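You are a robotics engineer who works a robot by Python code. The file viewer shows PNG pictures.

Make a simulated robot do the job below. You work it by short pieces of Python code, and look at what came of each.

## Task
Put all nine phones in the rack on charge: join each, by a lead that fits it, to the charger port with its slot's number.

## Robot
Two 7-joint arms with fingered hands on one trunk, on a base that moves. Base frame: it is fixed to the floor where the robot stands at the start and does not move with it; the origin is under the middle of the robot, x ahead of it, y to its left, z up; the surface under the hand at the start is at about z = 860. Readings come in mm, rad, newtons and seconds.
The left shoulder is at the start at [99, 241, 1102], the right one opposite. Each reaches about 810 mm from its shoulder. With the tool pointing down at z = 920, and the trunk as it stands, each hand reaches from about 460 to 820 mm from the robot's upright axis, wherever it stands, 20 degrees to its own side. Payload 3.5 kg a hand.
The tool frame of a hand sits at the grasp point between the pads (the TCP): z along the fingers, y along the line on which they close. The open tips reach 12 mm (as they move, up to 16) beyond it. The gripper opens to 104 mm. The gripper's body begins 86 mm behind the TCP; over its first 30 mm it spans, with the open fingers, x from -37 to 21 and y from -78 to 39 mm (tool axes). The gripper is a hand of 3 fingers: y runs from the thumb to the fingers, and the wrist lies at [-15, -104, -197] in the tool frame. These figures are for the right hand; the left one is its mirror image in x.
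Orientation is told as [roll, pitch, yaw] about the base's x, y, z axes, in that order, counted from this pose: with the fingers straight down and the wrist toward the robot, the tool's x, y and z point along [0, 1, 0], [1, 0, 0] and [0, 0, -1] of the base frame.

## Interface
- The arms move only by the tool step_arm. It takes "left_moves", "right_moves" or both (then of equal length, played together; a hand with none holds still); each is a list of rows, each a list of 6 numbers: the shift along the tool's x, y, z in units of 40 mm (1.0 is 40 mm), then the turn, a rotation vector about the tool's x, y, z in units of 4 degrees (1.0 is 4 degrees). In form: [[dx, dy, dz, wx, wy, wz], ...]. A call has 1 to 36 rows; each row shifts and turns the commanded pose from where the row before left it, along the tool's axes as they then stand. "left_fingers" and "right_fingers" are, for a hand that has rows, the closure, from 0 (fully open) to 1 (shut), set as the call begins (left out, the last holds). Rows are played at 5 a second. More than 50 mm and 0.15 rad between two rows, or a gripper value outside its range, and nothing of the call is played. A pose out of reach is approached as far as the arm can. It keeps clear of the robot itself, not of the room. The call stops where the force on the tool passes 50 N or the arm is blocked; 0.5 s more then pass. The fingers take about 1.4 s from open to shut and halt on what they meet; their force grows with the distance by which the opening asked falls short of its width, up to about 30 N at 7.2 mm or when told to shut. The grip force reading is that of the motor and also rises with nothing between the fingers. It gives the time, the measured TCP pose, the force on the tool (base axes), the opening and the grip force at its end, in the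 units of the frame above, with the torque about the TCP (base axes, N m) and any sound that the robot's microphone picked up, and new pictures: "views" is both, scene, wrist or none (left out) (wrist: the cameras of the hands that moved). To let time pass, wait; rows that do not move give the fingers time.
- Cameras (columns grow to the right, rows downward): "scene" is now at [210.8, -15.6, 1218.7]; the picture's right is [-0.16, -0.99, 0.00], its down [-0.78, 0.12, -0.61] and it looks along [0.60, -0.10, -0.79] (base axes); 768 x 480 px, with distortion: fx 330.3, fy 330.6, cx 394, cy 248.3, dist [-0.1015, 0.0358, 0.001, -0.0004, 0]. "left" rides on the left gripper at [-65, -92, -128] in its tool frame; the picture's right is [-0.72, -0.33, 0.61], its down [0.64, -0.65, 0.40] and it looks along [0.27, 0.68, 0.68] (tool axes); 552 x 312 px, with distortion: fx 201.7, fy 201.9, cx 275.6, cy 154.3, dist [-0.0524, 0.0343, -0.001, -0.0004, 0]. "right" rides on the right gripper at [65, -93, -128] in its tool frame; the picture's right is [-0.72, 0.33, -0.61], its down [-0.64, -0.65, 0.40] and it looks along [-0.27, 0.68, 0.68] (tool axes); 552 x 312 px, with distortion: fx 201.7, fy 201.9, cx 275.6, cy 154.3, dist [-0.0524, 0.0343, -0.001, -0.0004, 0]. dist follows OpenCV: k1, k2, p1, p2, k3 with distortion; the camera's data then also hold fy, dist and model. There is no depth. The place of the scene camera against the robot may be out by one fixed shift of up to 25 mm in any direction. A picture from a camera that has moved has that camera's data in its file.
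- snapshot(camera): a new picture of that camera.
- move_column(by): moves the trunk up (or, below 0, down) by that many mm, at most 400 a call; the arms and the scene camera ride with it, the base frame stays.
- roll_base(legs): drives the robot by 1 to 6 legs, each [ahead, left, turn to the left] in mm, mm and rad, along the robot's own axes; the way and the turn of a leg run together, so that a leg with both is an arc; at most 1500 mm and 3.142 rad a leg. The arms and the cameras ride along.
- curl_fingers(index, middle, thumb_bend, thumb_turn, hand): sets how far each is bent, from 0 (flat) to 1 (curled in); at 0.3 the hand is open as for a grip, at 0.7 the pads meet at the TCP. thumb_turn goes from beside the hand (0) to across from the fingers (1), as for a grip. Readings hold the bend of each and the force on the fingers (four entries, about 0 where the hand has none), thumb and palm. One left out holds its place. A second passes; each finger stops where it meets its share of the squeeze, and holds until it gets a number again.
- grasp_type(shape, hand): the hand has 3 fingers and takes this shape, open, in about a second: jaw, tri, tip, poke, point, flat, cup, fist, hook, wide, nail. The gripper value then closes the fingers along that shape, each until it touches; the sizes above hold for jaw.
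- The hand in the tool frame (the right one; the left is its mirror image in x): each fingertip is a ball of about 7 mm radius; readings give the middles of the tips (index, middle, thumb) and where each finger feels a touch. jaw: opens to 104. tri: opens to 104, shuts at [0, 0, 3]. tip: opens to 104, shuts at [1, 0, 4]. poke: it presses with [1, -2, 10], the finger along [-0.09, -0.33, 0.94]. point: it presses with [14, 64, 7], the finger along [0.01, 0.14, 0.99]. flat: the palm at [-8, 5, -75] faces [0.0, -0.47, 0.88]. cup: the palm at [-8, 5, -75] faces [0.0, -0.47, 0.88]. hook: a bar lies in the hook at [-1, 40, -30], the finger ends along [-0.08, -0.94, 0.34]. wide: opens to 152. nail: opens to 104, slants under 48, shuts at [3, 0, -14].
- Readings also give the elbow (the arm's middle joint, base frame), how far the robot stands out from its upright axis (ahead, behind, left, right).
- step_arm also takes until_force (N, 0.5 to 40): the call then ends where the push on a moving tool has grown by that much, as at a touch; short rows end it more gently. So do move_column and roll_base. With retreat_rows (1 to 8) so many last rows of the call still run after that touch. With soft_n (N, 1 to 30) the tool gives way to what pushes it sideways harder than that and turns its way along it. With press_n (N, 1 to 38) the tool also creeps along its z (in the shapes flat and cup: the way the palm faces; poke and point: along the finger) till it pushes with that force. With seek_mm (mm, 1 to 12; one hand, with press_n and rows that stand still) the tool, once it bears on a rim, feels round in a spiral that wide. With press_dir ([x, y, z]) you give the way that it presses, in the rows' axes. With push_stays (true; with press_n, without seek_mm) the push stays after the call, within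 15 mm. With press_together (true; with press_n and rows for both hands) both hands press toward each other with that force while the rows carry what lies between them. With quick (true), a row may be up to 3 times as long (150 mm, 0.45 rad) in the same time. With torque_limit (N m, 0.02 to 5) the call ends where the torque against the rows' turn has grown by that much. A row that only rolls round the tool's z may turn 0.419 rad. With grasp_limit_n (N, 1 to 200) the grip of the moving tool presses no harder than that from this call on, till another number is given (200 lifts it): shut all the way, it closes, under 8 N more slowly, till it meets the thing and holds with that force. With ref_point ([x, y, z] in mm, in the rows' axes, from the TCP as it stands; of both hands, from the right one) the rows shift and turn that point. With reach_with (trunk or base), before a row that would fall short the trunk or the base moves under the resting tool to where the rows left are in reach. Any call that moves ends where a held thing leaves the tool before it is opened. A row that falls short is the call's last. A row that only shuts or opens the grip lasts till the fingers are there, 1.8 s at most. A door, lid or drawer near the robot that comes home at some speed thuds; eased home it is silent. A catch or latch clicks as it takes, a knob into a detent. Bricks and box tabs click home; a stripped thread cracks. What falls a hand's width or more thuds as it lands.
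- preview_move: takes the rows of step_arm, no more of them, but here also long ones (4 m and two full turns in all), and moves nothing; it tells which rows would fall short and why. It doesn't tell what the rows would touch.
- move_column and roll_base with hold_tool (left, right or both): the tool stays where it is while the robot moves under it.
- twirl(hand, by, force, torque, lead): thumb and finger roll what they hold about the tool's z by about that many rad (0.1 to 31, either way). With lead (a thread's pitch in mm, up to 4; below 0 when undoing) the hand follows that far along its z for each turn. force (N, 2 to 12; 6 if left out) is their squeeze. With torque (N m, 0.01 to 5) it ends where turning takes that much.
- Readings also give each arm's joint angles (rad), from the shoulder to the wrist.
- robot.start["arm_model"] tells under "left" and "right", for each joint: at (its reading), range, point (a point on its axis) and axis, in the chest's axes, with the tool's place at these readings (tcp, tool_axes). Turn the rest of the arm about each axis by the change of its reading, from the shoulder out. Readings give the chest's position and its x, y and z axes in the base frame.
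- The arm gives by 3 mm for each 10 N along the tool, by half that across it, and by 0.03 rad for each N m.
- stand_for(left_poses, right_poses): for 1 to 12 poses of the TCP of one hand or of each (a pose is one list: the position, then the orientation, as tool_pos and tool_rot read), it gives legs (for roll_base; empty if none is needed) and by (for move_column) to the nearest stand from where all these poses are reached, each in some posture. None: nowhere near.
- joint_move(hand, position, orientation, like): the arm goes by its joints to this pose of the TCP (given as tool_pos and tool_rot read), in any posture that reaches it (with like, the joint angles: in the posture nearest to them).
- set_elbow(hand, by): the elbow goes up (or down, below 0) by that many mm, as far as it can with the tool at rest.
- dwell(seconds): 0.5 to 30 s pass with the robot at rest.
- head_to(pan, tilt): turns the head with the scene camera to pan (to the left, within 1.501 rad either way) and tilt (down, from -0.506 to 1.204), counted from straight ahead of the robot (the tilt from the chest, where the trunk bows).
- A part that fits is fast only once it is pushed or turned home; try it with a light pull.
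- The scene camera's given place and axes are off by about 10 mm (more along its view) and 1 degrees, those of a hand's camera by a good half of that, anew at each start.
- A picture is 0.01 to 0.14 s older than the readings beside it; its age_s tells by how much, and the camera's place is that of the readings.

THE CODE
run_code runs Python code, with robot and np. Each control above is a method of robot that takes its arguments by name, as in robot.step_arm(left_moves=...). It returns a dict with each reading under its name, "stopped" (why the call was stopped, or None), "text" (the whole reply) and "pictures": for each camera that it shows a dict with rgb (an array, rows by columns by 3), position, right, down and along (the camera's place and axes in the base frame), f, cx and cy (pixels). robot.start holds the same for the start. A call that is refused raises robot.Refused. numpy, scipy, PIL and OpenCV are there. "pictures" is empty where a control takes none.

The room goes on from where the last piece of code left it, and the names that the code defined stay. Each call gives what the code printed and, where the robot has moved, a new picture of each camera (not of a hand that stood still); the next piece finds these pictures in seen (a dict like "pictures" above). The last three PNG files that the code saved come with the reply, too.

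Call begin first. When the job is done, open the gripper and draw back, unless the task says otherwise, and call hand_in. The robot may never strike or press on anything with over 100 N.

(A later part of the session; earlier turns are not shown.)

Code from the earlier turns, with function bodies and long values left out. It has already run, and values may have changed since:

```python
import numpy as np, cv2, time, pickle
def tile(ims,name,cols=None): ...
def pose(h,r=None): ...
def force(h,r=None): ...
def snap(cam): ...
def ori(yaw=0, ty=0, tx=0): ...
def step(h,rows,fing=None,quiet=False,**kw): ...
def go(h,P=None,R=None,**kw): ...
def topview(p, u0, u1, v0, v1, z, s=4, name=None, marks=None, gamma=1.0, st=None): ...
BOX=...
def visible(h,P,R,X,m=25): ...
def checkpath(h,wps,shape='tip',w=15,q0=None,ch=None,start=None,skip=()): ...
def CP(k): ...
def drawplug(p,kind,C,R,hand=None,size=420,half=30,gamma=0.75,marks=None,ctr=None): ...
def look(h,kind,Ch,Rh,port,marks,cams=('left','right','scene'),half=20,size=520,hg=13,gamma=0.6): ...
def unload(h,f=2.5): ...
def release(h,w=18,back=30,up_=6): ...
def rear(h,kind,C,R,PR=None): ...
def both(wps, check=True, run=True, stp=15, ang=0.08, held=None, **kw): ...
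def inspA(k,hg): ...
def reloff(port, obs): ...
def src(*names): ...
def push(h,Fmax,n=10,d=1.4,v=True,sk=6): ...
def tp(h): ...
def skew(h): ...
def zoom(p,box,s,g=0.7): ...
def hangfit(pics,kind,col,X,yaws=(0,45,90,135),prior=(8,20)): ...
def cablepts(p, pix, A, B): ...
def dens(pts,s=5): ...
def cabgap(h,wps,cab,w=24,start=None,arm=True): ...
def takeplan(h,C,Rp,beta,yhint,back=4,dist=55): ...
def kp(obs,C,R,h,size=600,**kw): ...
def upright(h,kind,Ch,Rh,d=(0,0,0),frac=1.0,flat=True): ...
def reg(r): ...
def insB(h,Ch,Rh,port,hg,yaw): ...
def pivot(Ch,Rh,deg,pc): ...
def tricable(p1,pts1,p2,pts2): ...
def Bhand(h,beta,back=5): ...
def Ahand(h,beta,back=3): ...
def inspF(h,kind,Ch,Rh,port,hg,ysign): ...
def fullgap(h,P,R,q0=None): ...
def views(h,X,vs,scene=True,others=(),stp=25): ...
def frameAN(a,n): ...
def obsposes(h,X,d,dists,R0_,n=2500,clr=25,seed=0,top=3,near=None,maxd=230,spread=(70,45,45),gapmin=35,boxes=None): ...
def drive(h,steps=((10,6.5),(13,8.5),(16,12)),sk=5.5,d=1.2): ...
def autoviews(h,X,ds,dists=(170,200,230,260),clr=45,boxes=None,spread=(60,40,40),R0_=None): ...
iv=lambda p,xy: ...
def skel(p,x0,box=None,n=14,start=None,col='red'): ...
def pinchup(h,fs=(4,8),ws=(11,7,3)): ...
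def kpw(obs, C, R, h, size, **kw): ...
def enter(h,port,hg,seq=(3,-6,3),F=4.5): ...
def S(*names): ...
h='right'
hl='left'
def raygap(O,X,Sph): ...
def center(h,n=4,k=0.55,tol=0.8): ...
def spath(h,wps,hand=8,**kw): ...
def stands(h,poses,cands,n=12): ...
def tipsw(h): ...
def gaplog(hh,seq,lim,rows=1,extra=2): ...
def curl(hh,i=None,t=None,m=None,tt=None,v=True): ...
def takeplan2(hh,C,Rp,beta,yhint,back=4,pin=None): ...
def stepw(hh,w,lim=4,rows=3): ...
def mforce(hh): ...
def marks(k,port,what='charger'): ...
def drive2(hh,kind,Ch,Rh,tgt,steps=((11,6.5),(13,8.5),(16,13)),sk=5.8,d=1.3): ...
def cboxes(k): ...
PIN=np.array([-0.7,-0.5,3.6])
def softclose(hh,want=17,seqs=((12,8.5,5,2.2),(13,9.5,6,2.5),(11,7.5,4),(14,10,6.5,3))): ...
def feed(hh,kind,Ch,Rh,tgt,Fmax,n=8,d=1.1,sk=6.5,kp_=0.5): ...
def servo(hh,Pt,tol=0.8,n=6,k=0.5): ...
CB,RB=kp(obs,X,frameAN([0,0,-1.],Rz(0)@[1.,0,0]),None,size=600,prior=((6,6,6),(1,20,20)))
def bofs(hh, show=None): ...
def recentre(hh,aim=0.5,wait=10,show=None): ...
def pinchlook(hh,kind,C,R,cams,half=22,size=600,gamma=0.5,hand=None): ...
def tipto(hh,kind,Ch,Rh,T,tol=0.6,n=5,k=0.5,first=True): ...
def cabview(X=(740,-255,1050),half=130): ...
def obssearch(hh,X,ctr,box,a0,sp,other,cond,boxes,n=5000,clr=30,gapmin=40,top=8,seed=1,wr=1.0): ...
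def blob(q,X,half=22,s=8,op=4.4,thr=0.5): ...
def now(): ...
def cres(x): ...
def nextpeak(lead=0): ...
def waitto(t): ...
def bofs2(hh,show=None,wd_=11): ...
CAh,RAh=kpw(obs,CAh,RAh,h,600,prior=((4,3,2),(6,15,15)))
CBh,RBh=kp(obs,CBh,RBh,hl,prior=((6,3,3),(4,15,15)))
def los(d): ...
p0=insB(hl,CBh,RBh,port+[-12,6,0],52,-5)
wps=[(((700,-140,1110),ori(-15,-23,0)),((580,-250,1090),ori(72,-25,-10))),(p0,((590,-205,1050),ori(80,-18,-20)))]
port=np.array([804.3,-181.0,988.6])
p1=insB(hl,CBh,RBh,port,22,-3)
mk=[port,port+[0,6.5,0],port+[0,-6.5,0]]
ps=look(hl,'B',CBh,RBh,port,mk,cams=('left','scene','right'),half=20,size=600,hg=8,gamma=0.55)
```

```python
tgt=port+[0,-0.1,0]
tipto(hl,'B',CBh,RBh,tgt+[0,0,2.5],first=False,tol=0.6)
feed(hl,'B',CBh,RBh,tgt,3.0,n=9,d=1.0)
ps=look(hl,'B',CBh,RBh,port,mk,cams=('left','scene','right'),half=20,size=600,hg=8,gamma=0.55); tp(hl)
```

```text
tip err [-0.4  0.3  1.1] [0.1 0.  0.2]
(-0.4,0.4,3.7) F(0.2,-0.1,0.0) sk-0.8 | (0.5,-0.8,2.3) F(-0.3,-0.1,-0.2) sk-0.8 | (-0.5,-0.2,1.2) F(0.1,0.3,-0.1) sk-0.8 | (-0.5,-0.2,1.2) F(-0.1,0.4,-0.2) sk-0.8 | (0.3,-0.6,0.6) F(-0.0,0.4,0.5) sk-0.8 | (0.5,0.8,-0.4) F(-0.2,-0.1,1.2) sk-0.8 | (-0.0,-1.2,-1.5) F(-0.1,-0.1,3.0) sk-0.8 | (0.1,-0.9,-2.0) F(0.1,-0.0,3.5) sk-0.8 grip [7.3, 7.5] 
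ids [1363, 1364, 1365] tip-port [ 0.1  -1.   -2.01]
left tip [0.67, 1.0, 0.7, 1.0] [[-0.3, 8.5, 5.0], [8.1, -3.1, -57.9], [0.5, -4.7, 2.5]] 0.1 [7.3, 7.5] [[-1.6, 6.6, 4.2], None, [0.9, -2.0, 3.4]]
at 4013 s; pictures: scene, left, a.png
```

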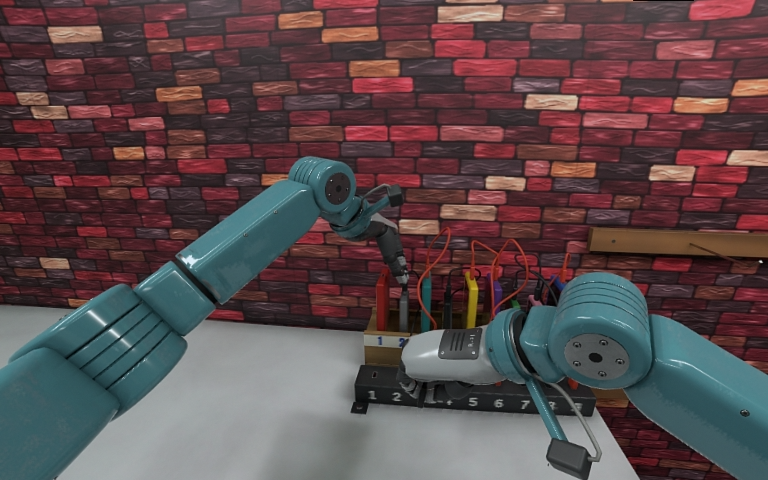

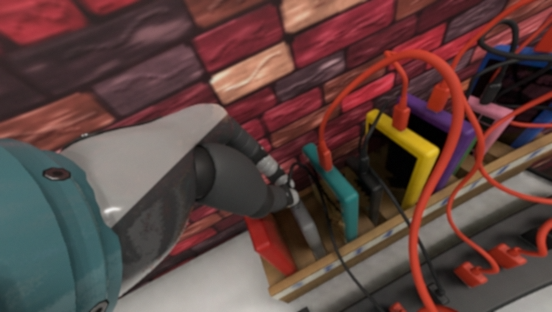

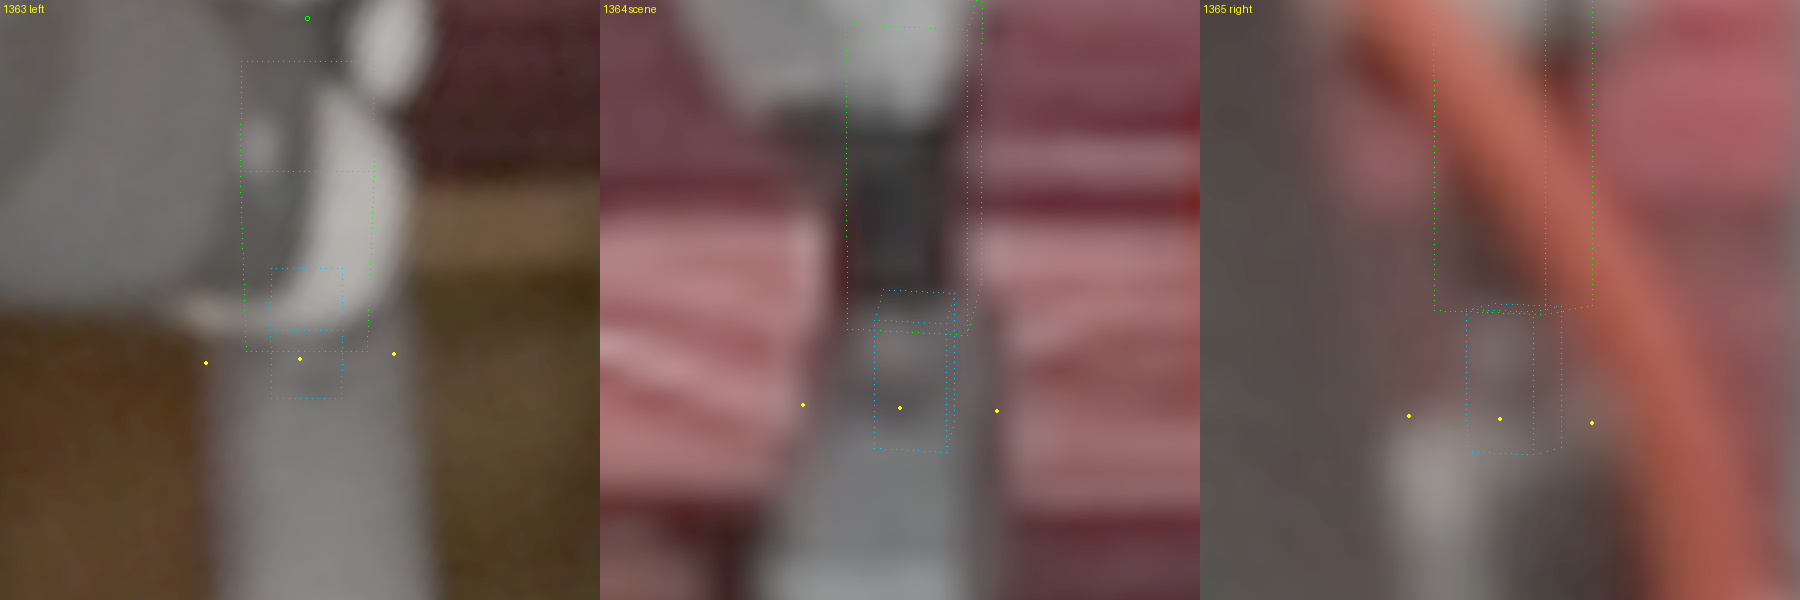

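```python
tgt=port+[0,-0.3,0]
step(hl,[[0]*6]*3,fing=1.0,grasp_limit_n=8,quiet=True)
feed(hl,'B',CBh,RBh,tgt,6.0,n=7,d=1.1,sk=4)
ps=look(hl,'B',CBh,RBh,port,mk,cams=('left','scene','right'),half=20,size=600,hg=8,gamma=0.55); tp(hl)
```

```text
(0.2,-1.2,-2.0) F(0.1,0.6,4.3) sk-1.6 | (0.2,1.3,-3.3) F(-0.2,0.3,4.9) sk-1.6 | (-0.0,1.5,-3.5) F(0.3,-0.0,5.0) sk-1.6 | (0.1,0.7,-4.9) F(0.4,0.4,6.5) sk-1.6 grip [9.0, 9.3] 
ids [1366, 1367, 1368] tip-port [ 0.11  0.42 -4.9 ]
left tip [0.67, 1.0, 0.7, 1.0] [[-0.3, 8.5, 5.0], [8.1, -3.1, -57.9], [1.3, -3.5, 3.3]] 0.1 [9.0, 9.3] [[-0.7, 6.5, 4.2], None, [-0.2, -2.3, 2.8]]
at 4017 s; pictures: scene, a.png
```

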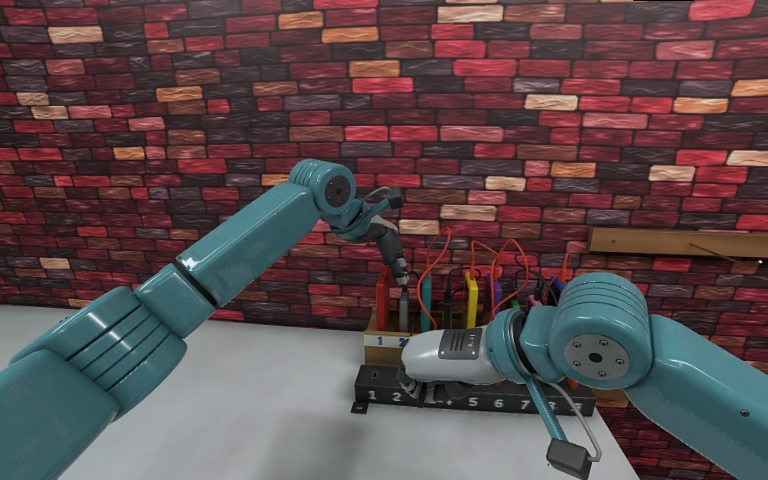

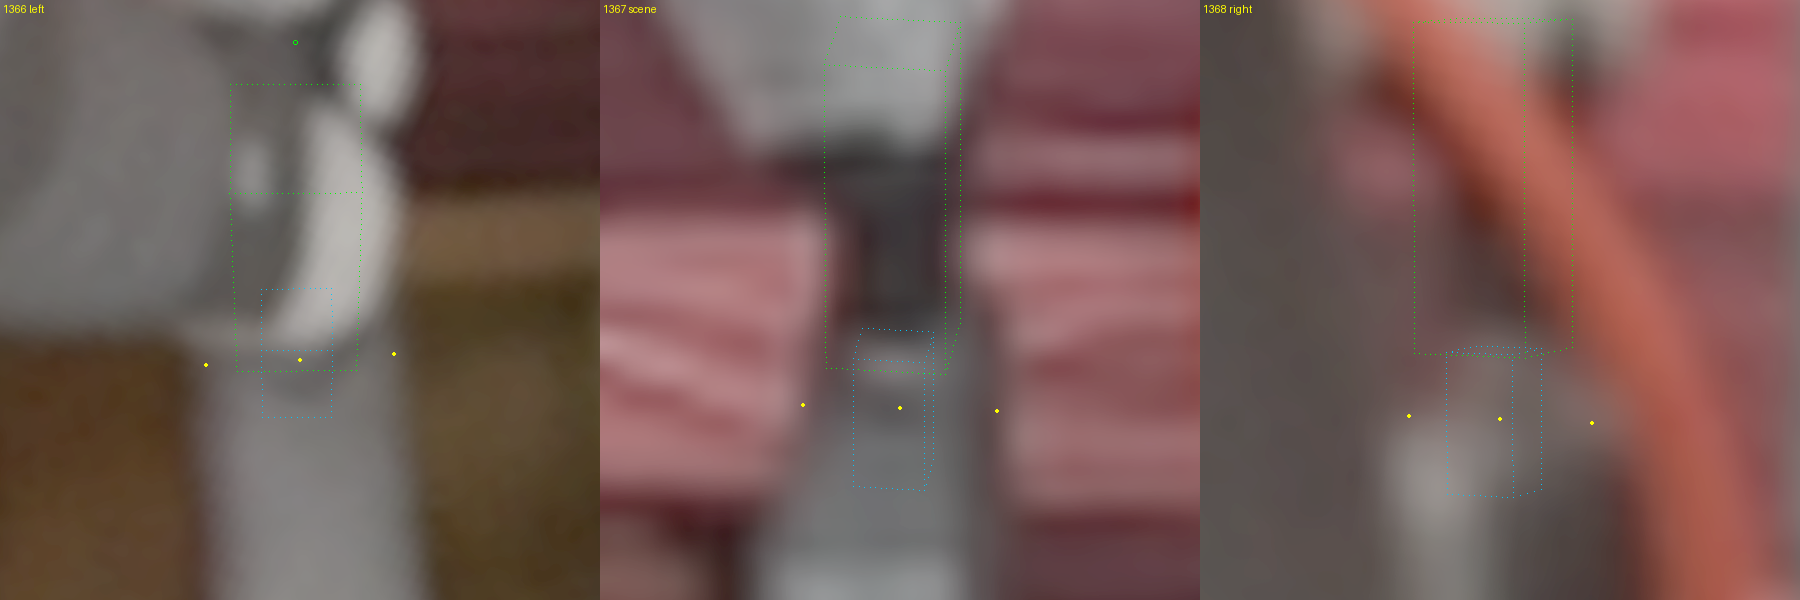

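```python
ok=drive2(hl,'B',CBh,RBh,tgt,steps=((10,8),(12,10.5)),sk=4.2,d=1.2)
ps=look(hl,'B',CBh,RBh,port,mk,cams=('left','scene','right'),half=20,size=600,hg=8,gamma=0.55); tp(hl)
```

```text
(-0.7,-0.3,-5.3) F(-0.5,0.5,7.8) sk-1.1 | (0.8,-0.5,-5.3) F(-0.2,0.5,7.6) sk-1.1 | (1.4,-0.5,-5.9) F(-0.2,0.5,9.2) sk-1.4 grip [12.0, 12.3] 
(-0.5,-1.2,-6.7) F(0.2,0.4,9.2) sk-3.0 | (-1.5,-0.5,-8.3) F(0.3,0.5,8.7) sk-6.6['heard: snap'] grip [12.3, 12.7] 
ids [1369, 1370, 1371] tip-port [-1.5  -0.83 -8.3 ]
left tip [0.68, 1.0, 0.7, 1.0] [[-3.7, 7.5, 4.3], [8.1, -3.1, -57.9], [2.9, -2.9, 1.6]] 0.1 [12.3, 12.7] [[-2.0, 7.1, 4.7], None, [-0.1, -1.0, 2.3]]
at 4023 s; pictures: scene, left, a.png
```

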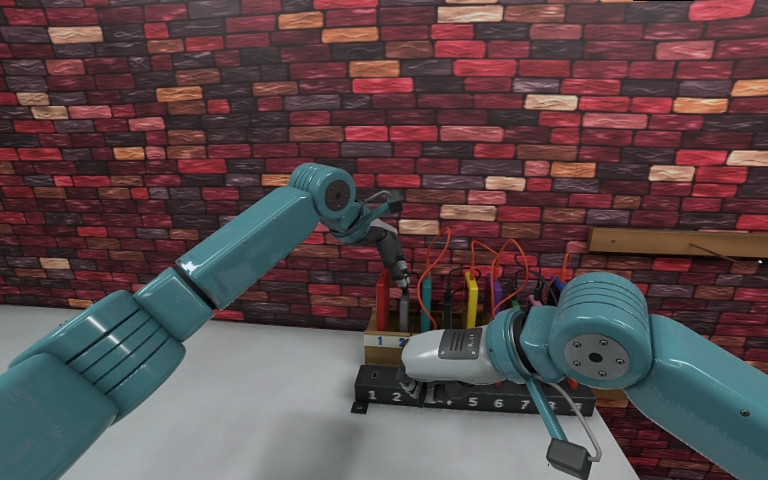

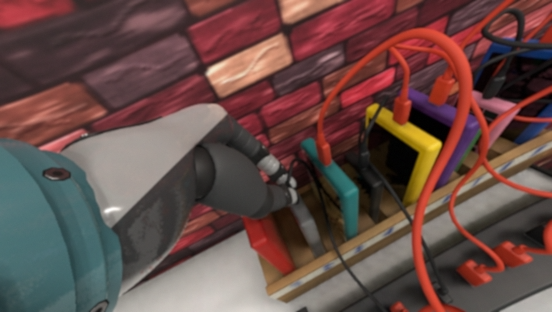

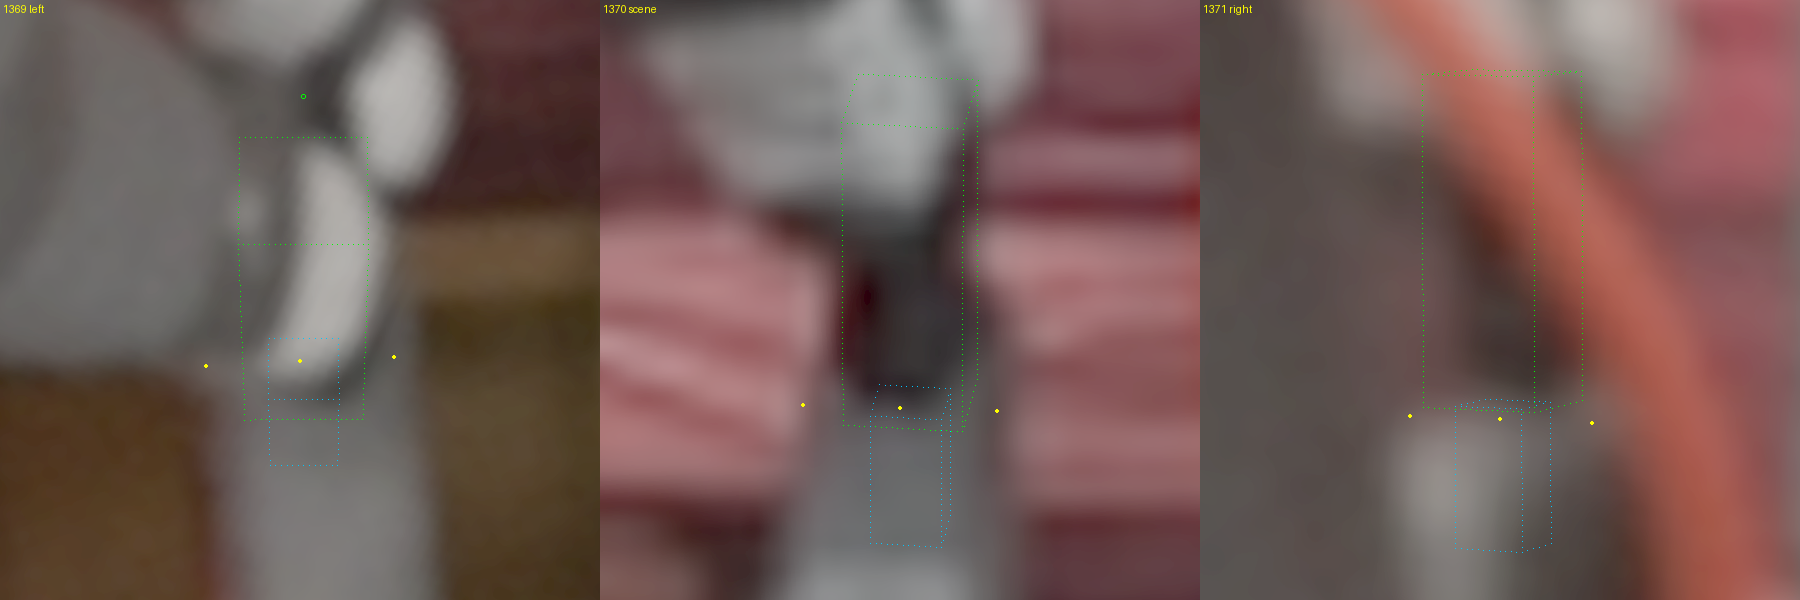

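```python
step(hl,[[0]*6]*2,fing=1.0,grasp_limit_n=7,quiet=True); unload(hl); stepw(hl,15,lim=6)
P,R_=pose(hl); Pn=port+[0,-0.6,17]-R_@PIN; print(P,Pn)
go(hl,Pn,R_,stp=3,until_force=3,quiet=True); servo(hl,Pn,tol=0.7)
o_,wd,ex=bofs(hl); print(o_,wd)
ps=pinchlook(hl,'B',port+[0,-0.6,12],np.c_[[0,0,-1.],[0,1,0],[1,0,0]],('left','scene','right'),half=22)
```

```text
unloaded [0.69 0.5  2.1 ]
w 15 gap 30.9 [-0.7 14.9  4.2] [ -0.3 -16.    2.7] 16.7 [0.0, 0.0] None
[ 803.22 -178.26 1012.6 ] [ 804.81 -179.53 1008.63]
servo 5 [ 0.6  0.5 -1.4]
-2.611676540693724 7.796557430925603
[[ -0.7  14.9   4.2]
 [ -0.3 -16.    2.7]]
at 4034 s; pictures: scene, left, a.png
```

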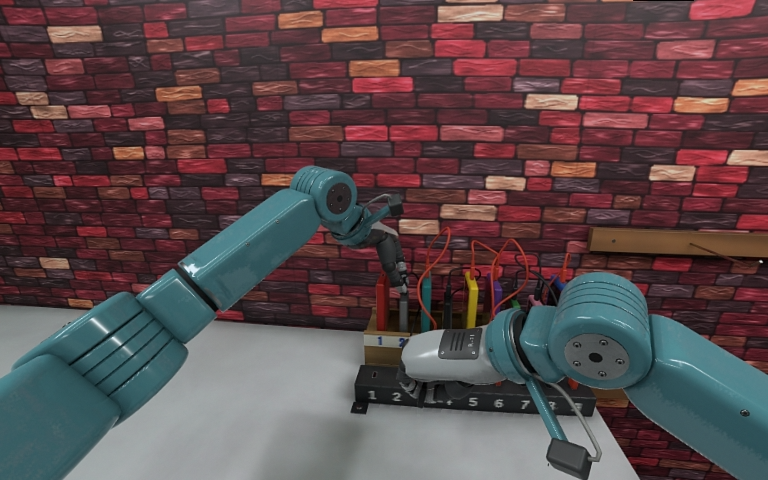

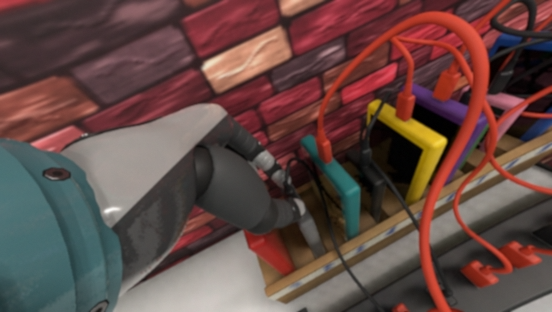

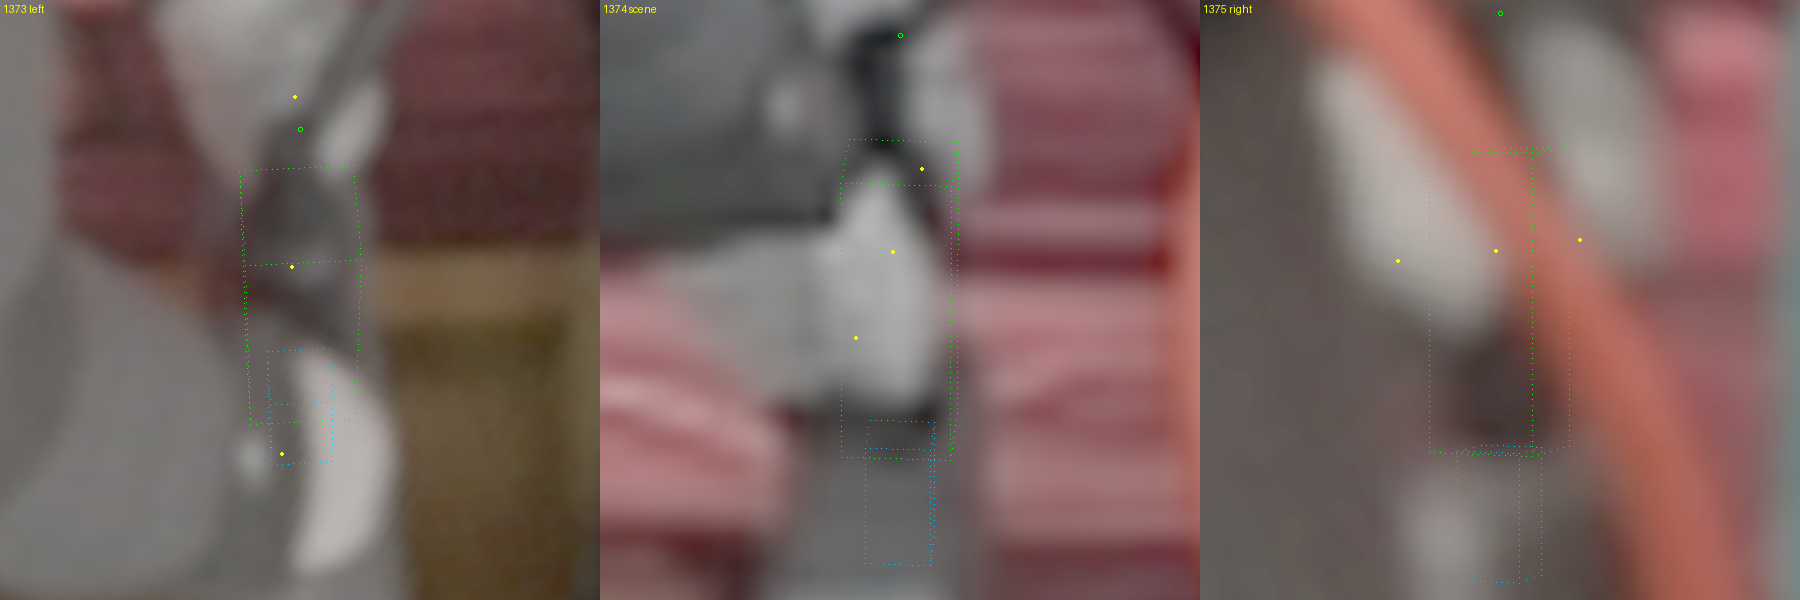

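```python
for w in (9,5.5,2.2): stepw(hl,w)
for f in (7,10,12): step(hl,[[0]*6]*3,fing=1.0,grasp_limit_n=f,quiet=True)
tp(hl); print(force(hl))
if abs(skew(hl))<4.5: push(hl,11,n=10,d=1.3,sk=5.5)
ps=pinchlook(hl,None,port+[0,-0.6,12],RB,('left','scene','right'),half=22)
```

```text
w 9 gap 22.4 [-1.2 10.2  2.8] [  0.2 -12.2   2.6] 13.8 [1.3, 1.3] [[1.3, 4.8, 2.7], None, [-1.1, -5.6, 3.1]]
w 5.5 gap 22.4 [-1.2 10.2  2.8] [  0.2 -12.2   2.6] 13.8 [1.3, 1.4] [[0.8, 4.9, 2.4], None, [-2.3, -5.2, 3.0]]
w 2.2 gap 22.4 [-1.2 10.2  2.8] [  0.2 -12.2   2.6] 13.8 [1.2, 1.3] [[1.4, 5.2, 1.7], None, [-1.9, -4.8, 3.0]]
left tip [0.7, 1.0, 0.67, 1.0] [[-0.8, 8.6, 3.2], [8.6, -1.6, -58.6], [-0.3, -10.2, 2.3]] 9.9 [9.7, 9.6] [[0.0, 5.1, 2.4], None, [-1.5, -5.1, 3.2]]
[0.84 0.34 1.1 ]
z1007.1 F(-0.1,-0.1,1.4) sk(0.5,-0.9) | z1006.8 F(0.9,-0.1,3.9) sk(0.5,-0.9) | z1007.3 F(-0.2,0.4,5.6) sk(0.5,-0.9) | z1006.9 F(0.4,0.3,7.6) sk(0.1,-0.9) | z1006.3 F(0.7,1.5,7.4) sk(0.1,-0.9) | z1006.2 F(-0.5,0.3,7.0) sk(0.1,-0.9) | z1006.2 F(1.7,0.8,9.3) sk(0.1,-0.9) | z1005.3 F(1.3,1.5,9.7) sk(0.1,-0.9) | z1003.5 F(-0.5,0.6,10.7) sk(0.9,-1.0) | z1002.1 F(0.5,1.2,10.7) sk(0.9,-1.0) grip [11.3, 11.7] 
[[-0.8  8.6  3.2]
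 [ 0.1 -8.8  2.2]]
at 4048 s; pictures: scene, left, a.png
```

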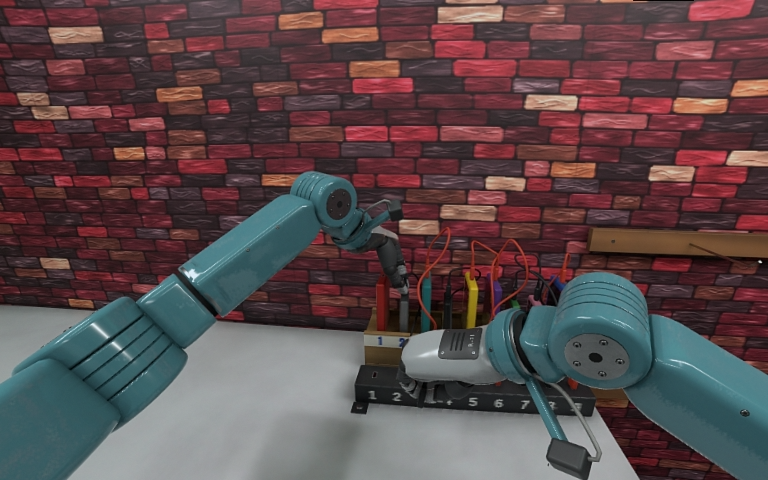

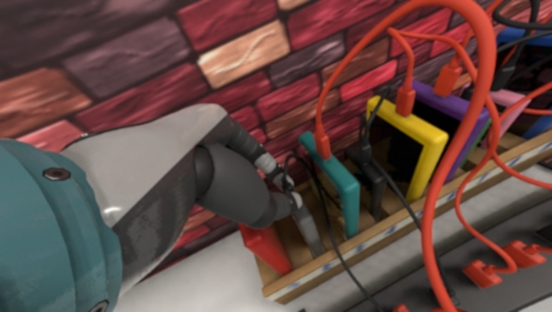

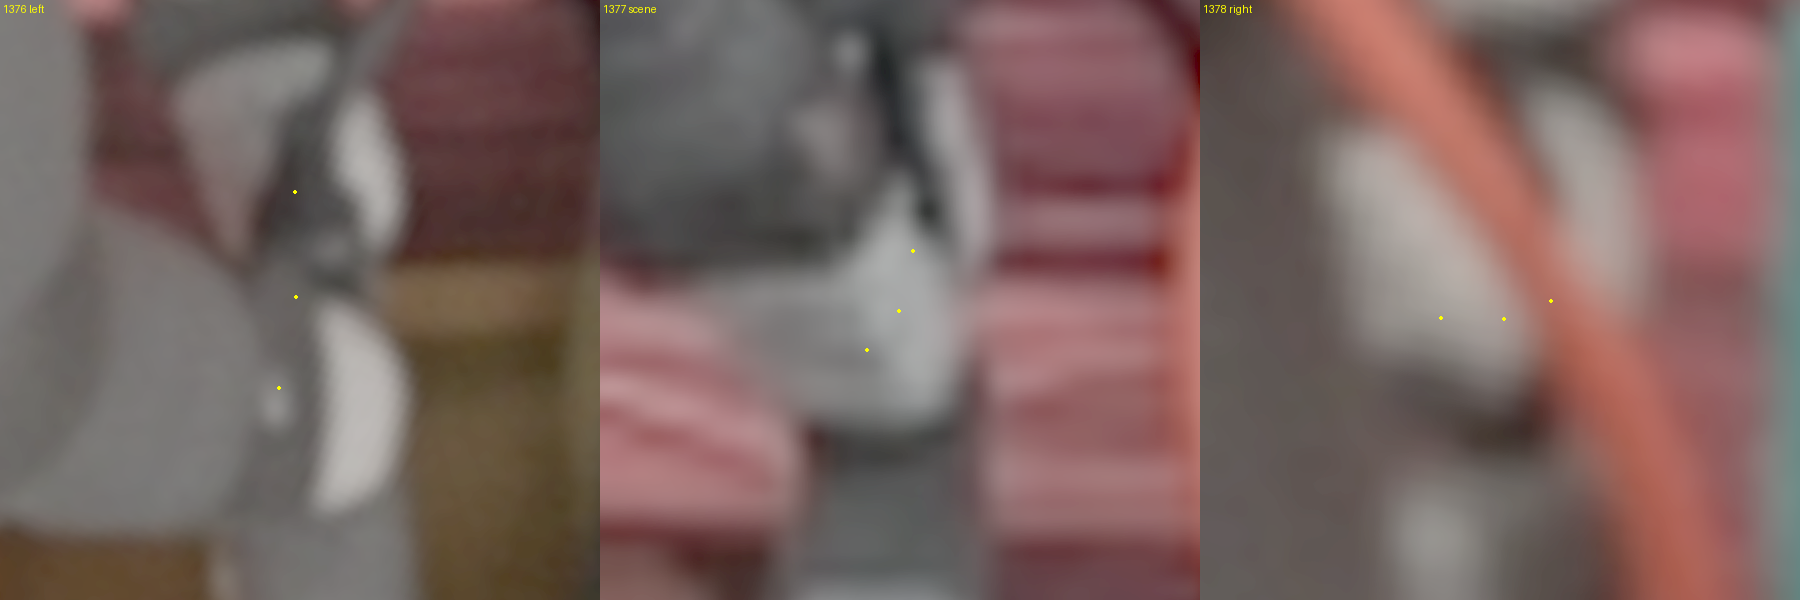

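```python
release(hl,w=17,back=42,up_=14)
ps=[snap(c) for c in ('left','scene','right')]
tile([drawplug(q,None,port+[0,0,12],RB,None,half=26,size=600,marks=[port+[0,6.5,0],port+[0,-6.5,0]],gamma=0.5) for q in ps],'a.png')
```

```text
unloaded [-1.15  1.13  0.4 ]
t4055 l P[ 804.4 -163.  1056.5] F[-0.3 -0.4 -0.9] w16.6 ff(0.0, 0.0, 0.0) | stops so far: 1 err 2.0 mm 0.0 deg
at 4055 s; pictures: scene, left, a.png
```

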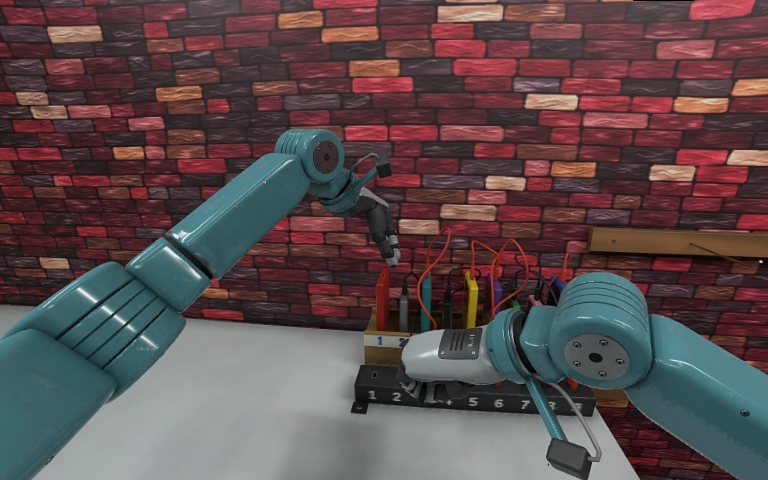

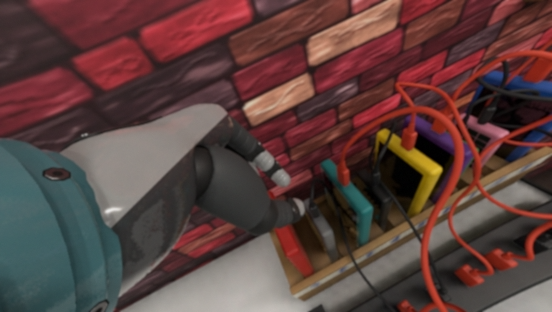

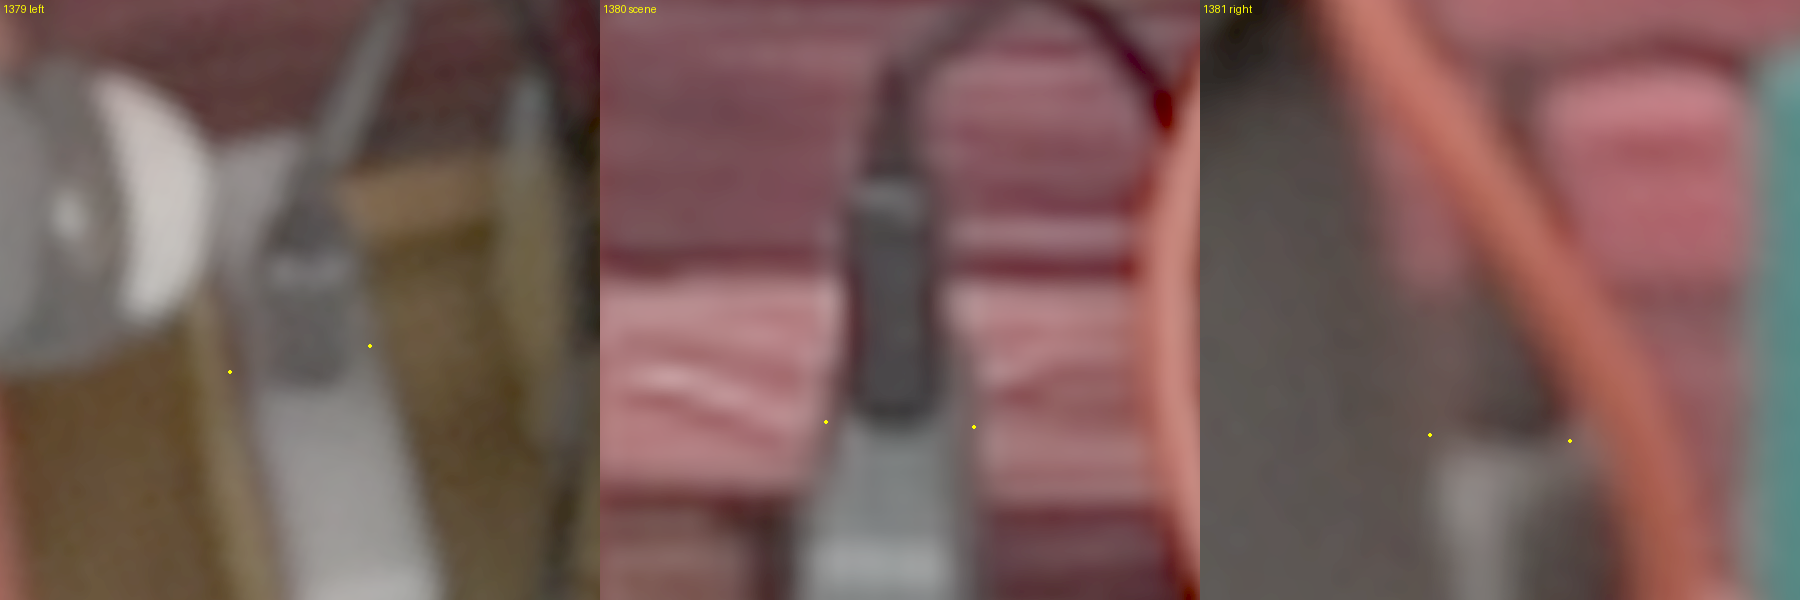

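```python
P,R_=pose(hl); go(hl,P+[-15,50,35],R_,stp=12,quiet=True)
port=CP(2)+[0,1,0]
pA=[inspF(h,'A',CAh,RAh,port,hg,1) for hg in (45,15,-9)]
good=obssearch(hl,port+[0,0,10],(730,-90,980),(70,70,70),(-40,15,-15),(50,35,40),pA,lambda d:d[1]>0.7 and 0.2<d[2]<0.6,BOX,n=7000,clr=30,gapmin=35,wr=0.4)
```

```text
0 L 183 [787. -69. 939.] [-38.  18. -43.] [-0.46  0.85  0.26] clr 32 gap 74 mg 0.85
1 L 204 [775. -43. 948.] [-26.  -5. -39.] [-0.46  0.76  0.46] clr 57 gap 101 mg 0.77
2 L 211 [786. -68. 958.] [-44.   7. -39.] [-0.36  0.83  0.43] clr 31 gap 97 mg 1.00
3 L 213 [769. -61. 945.] [-41.   8. -35.] [-0.45  0.79  0.41] clr 40 gap 87 mg 0.88
4 L 209 [750. -64. 995.] [-31.  21. -51.] [-0.6   0.71  0.38] clr 51 gap 75 mg 0.59
5 L 217 [782. -56. 934.] [-45.   3. -47.] [-0.37  0.9   0.23] clr 40 gap 111 mg 0.80
6 L 215 [799. -75. 996.] [-46.  13. -46.] [-0.3   0.83  0.47] clr 37 gap 107 mg 1.06
7 L 230 [749. -37. 937.] [-24. -16. -29.] [-0.45  0.73  0.52] clr 46 gap 111 mg 0.77
at 4057 s; pictures: scene, left
```

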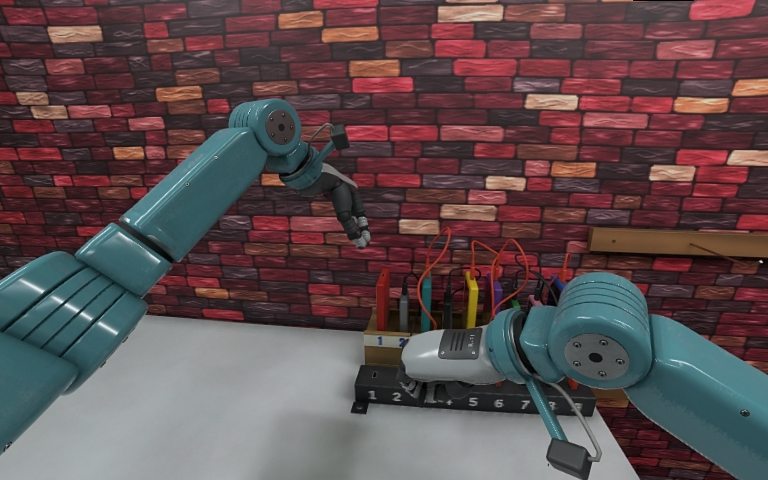

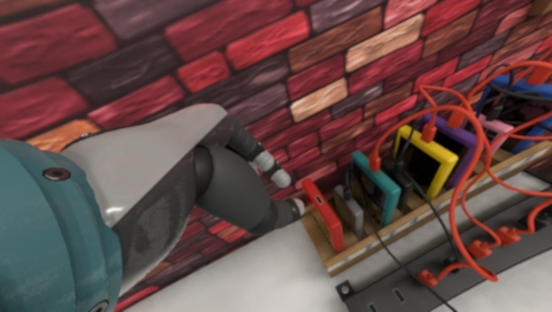

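```python
spath(hl,[((760,-40,1060),ori(-25,-5,-20)),((780,-58,950),ori(-36,12,-42))],stp=15,quiet=True)
spath(h,[((615,-175,965),ori(85,-38,-8)),((655,-172,962),pA[0][1])],stp=8,until_force=2.5)
ps=cabview((720,-190,970),half=110)
```

```text
t4064 r P[ 655.  -172.5  964.2] F[ 0.2  0.3 -0.4] w6.6 ff(8.1, 0.0, 7.9) | stops so far: 1 err 2.2 mm 0.3 deg
at 4064 s; pictures: scene, right, left, a.png
```

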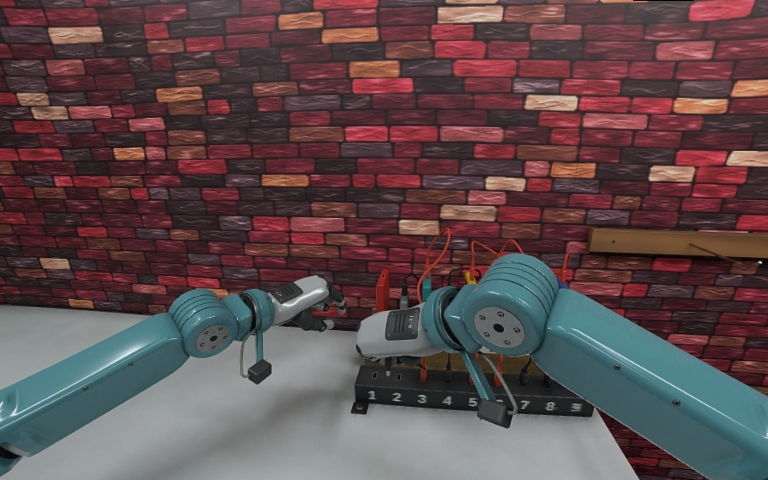

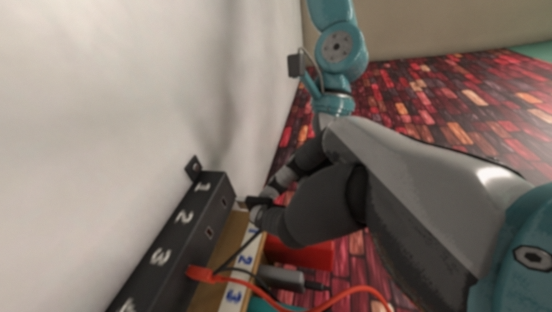

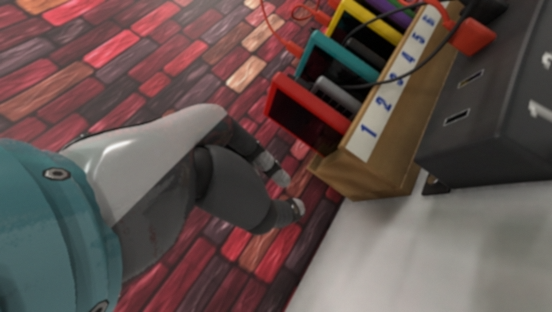

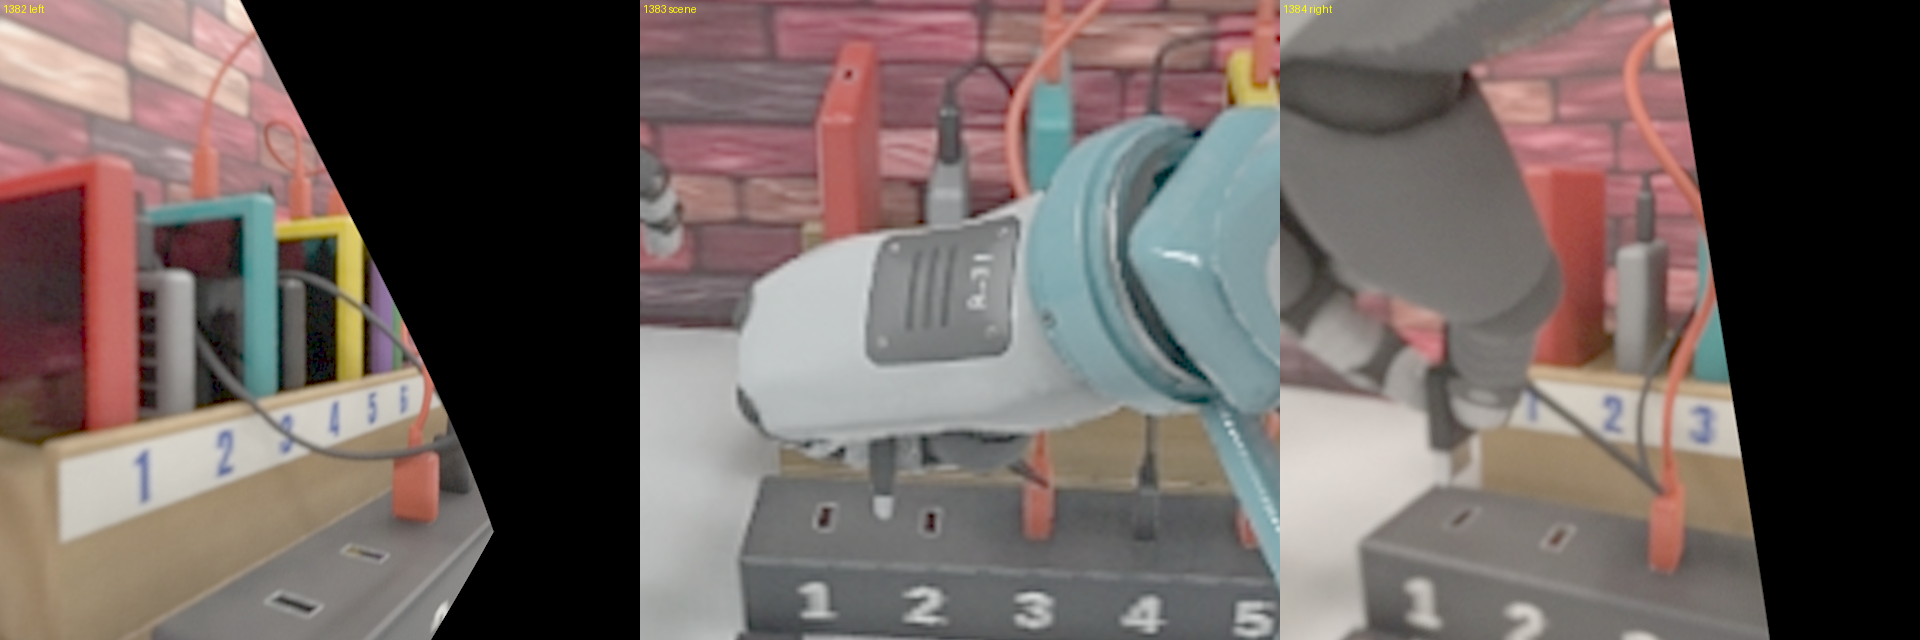

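```python
p1=inspF(h,'A',CAh,RAh,port,16,1)
spath(h,[(p1[0]+[-2,10,16],p1[1]),p1],stp=6,until_force=2.5); tipto(h,'A',CAh,RAh,port+[0,0,16],first=False)
ps=look(h,'A',CAh,RAh,port,marks(2,port,'charger'),half=34,size=600,hg=20,gamma=0.5)
```

```text
t4067 r P[ 697.7 -182.3  935.4] F[-0.5  0.6 -0.4] w6.6 ff(8.0, 0.0, 7.9) | stops so far: 1 err 2.0 mm 0.3 deg
tip err [-0.1  0.4 -0.4] [-0.1  0.3  0.2]
ids [1385, 1386, 1387] tip-port [-0.07  0.44 15.59]
at 4068 s; pictures: scene, right, a.png
```

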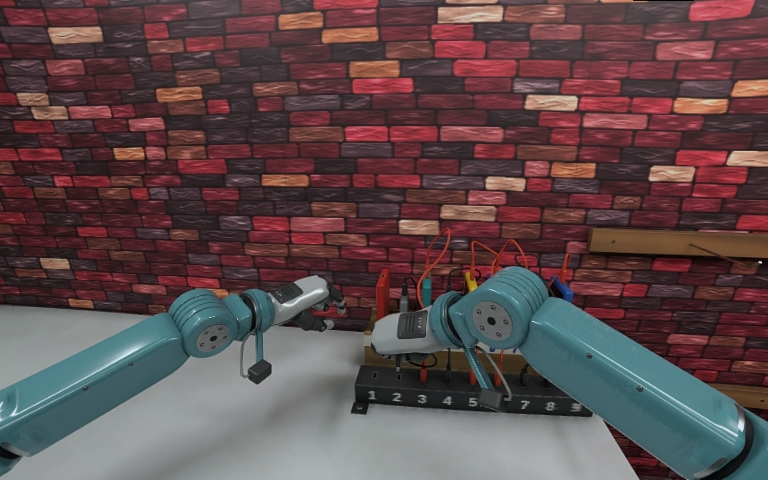

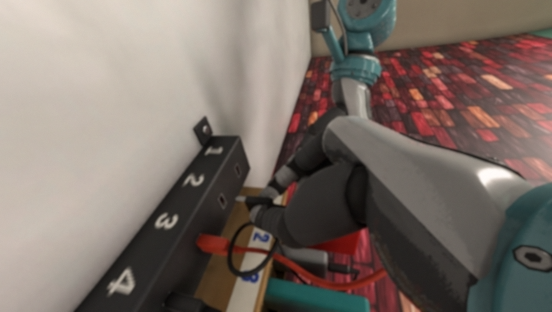

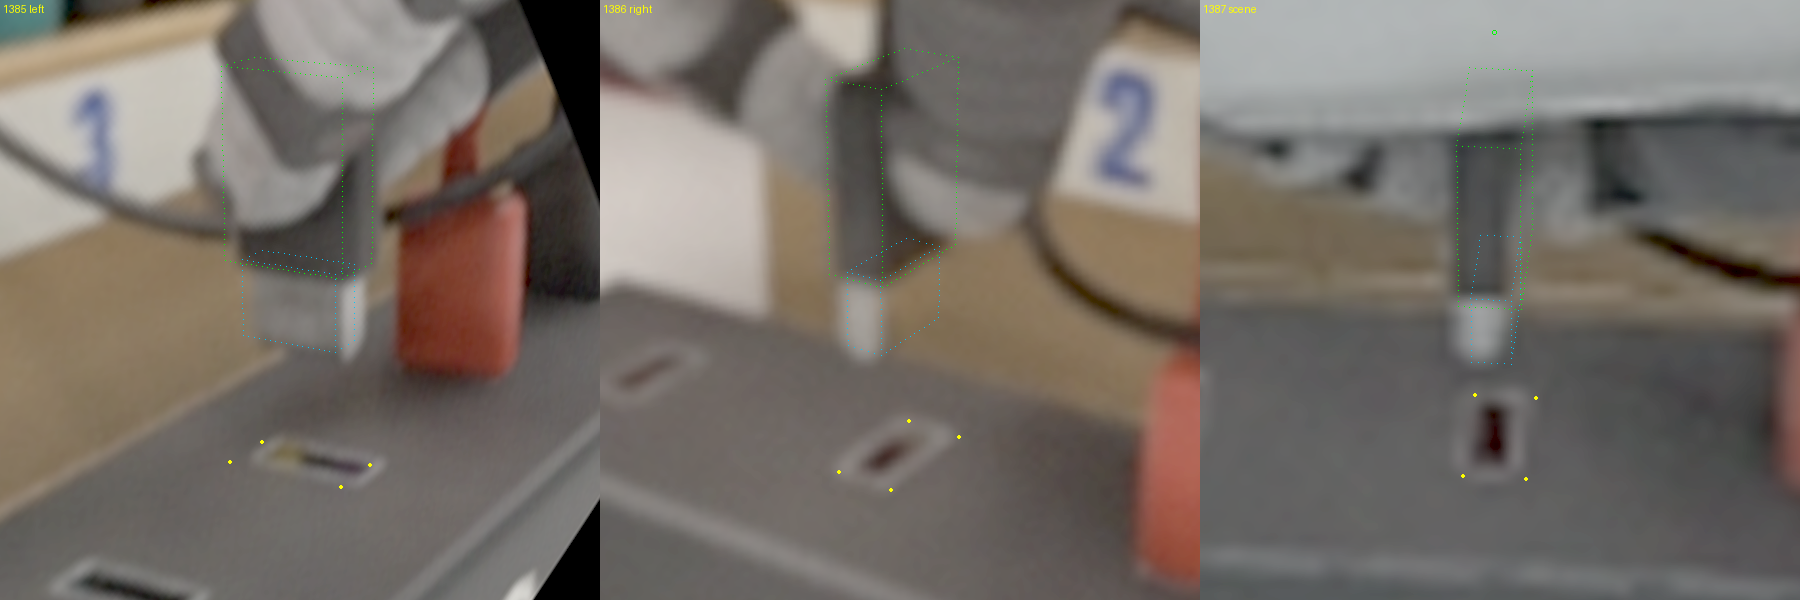

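```python
tgt=port+[-0.8,0,0]
tipto(h,'A',CAh,RAh,tgt+[0,0,3])
feed(h,'A',CAh,RAh,tgt,4.5,n=10,d=1.1)
ps=look(h,'A',CAh,RAh,port,marks(2,port,'charger'),half=24,size=600,hg=10,gamma=0.5); tp(h)
```

```text
tip err [ 0.5 -0.1  0.4] [ 0.5 -0.3 -0.1]
(-0.2,0.1,3.0) F(-0.1,0.1,-0.2) sk-1.3 | (0.2,-0.4,1.5) F(-0.2,0.6,0.5) sk-1.3 | (0.0,-1.4,-0.5) F(0.2,1.0,1.1) sk-1.3 | (0.1,-1.0,-1.0) F(0.4,0.6,2.2) sk-1.3 | (-0.8,0.3,-1.6) F(-0.2,0.5,3.8) sk-1.3 | (0.2,-1.3,-2.7) F(-0.6,0.4,3.8) sk-2.0 | (0.1,1.8,-2.4) F(-0.2,-0.3,5.9) sk-2.0 grip [8.1, 8.3] 
ids [1388, 1389, 1390] tip-port [-0.74  1.8  -2.4 ]
right tip [0.7, 1.0, 0.68, 1.0] [[0.8, 6.6, 2.7], [-9.4, -1.7, -59.6], [-1.2, -7.6, 1.2]] 6.2 [8.1, 8.3] [[0.5, 3.2, 3.6], None, [-0.7, -4.8, 2.4]]
at 4082 s; pictures: scene, right, a.png
```

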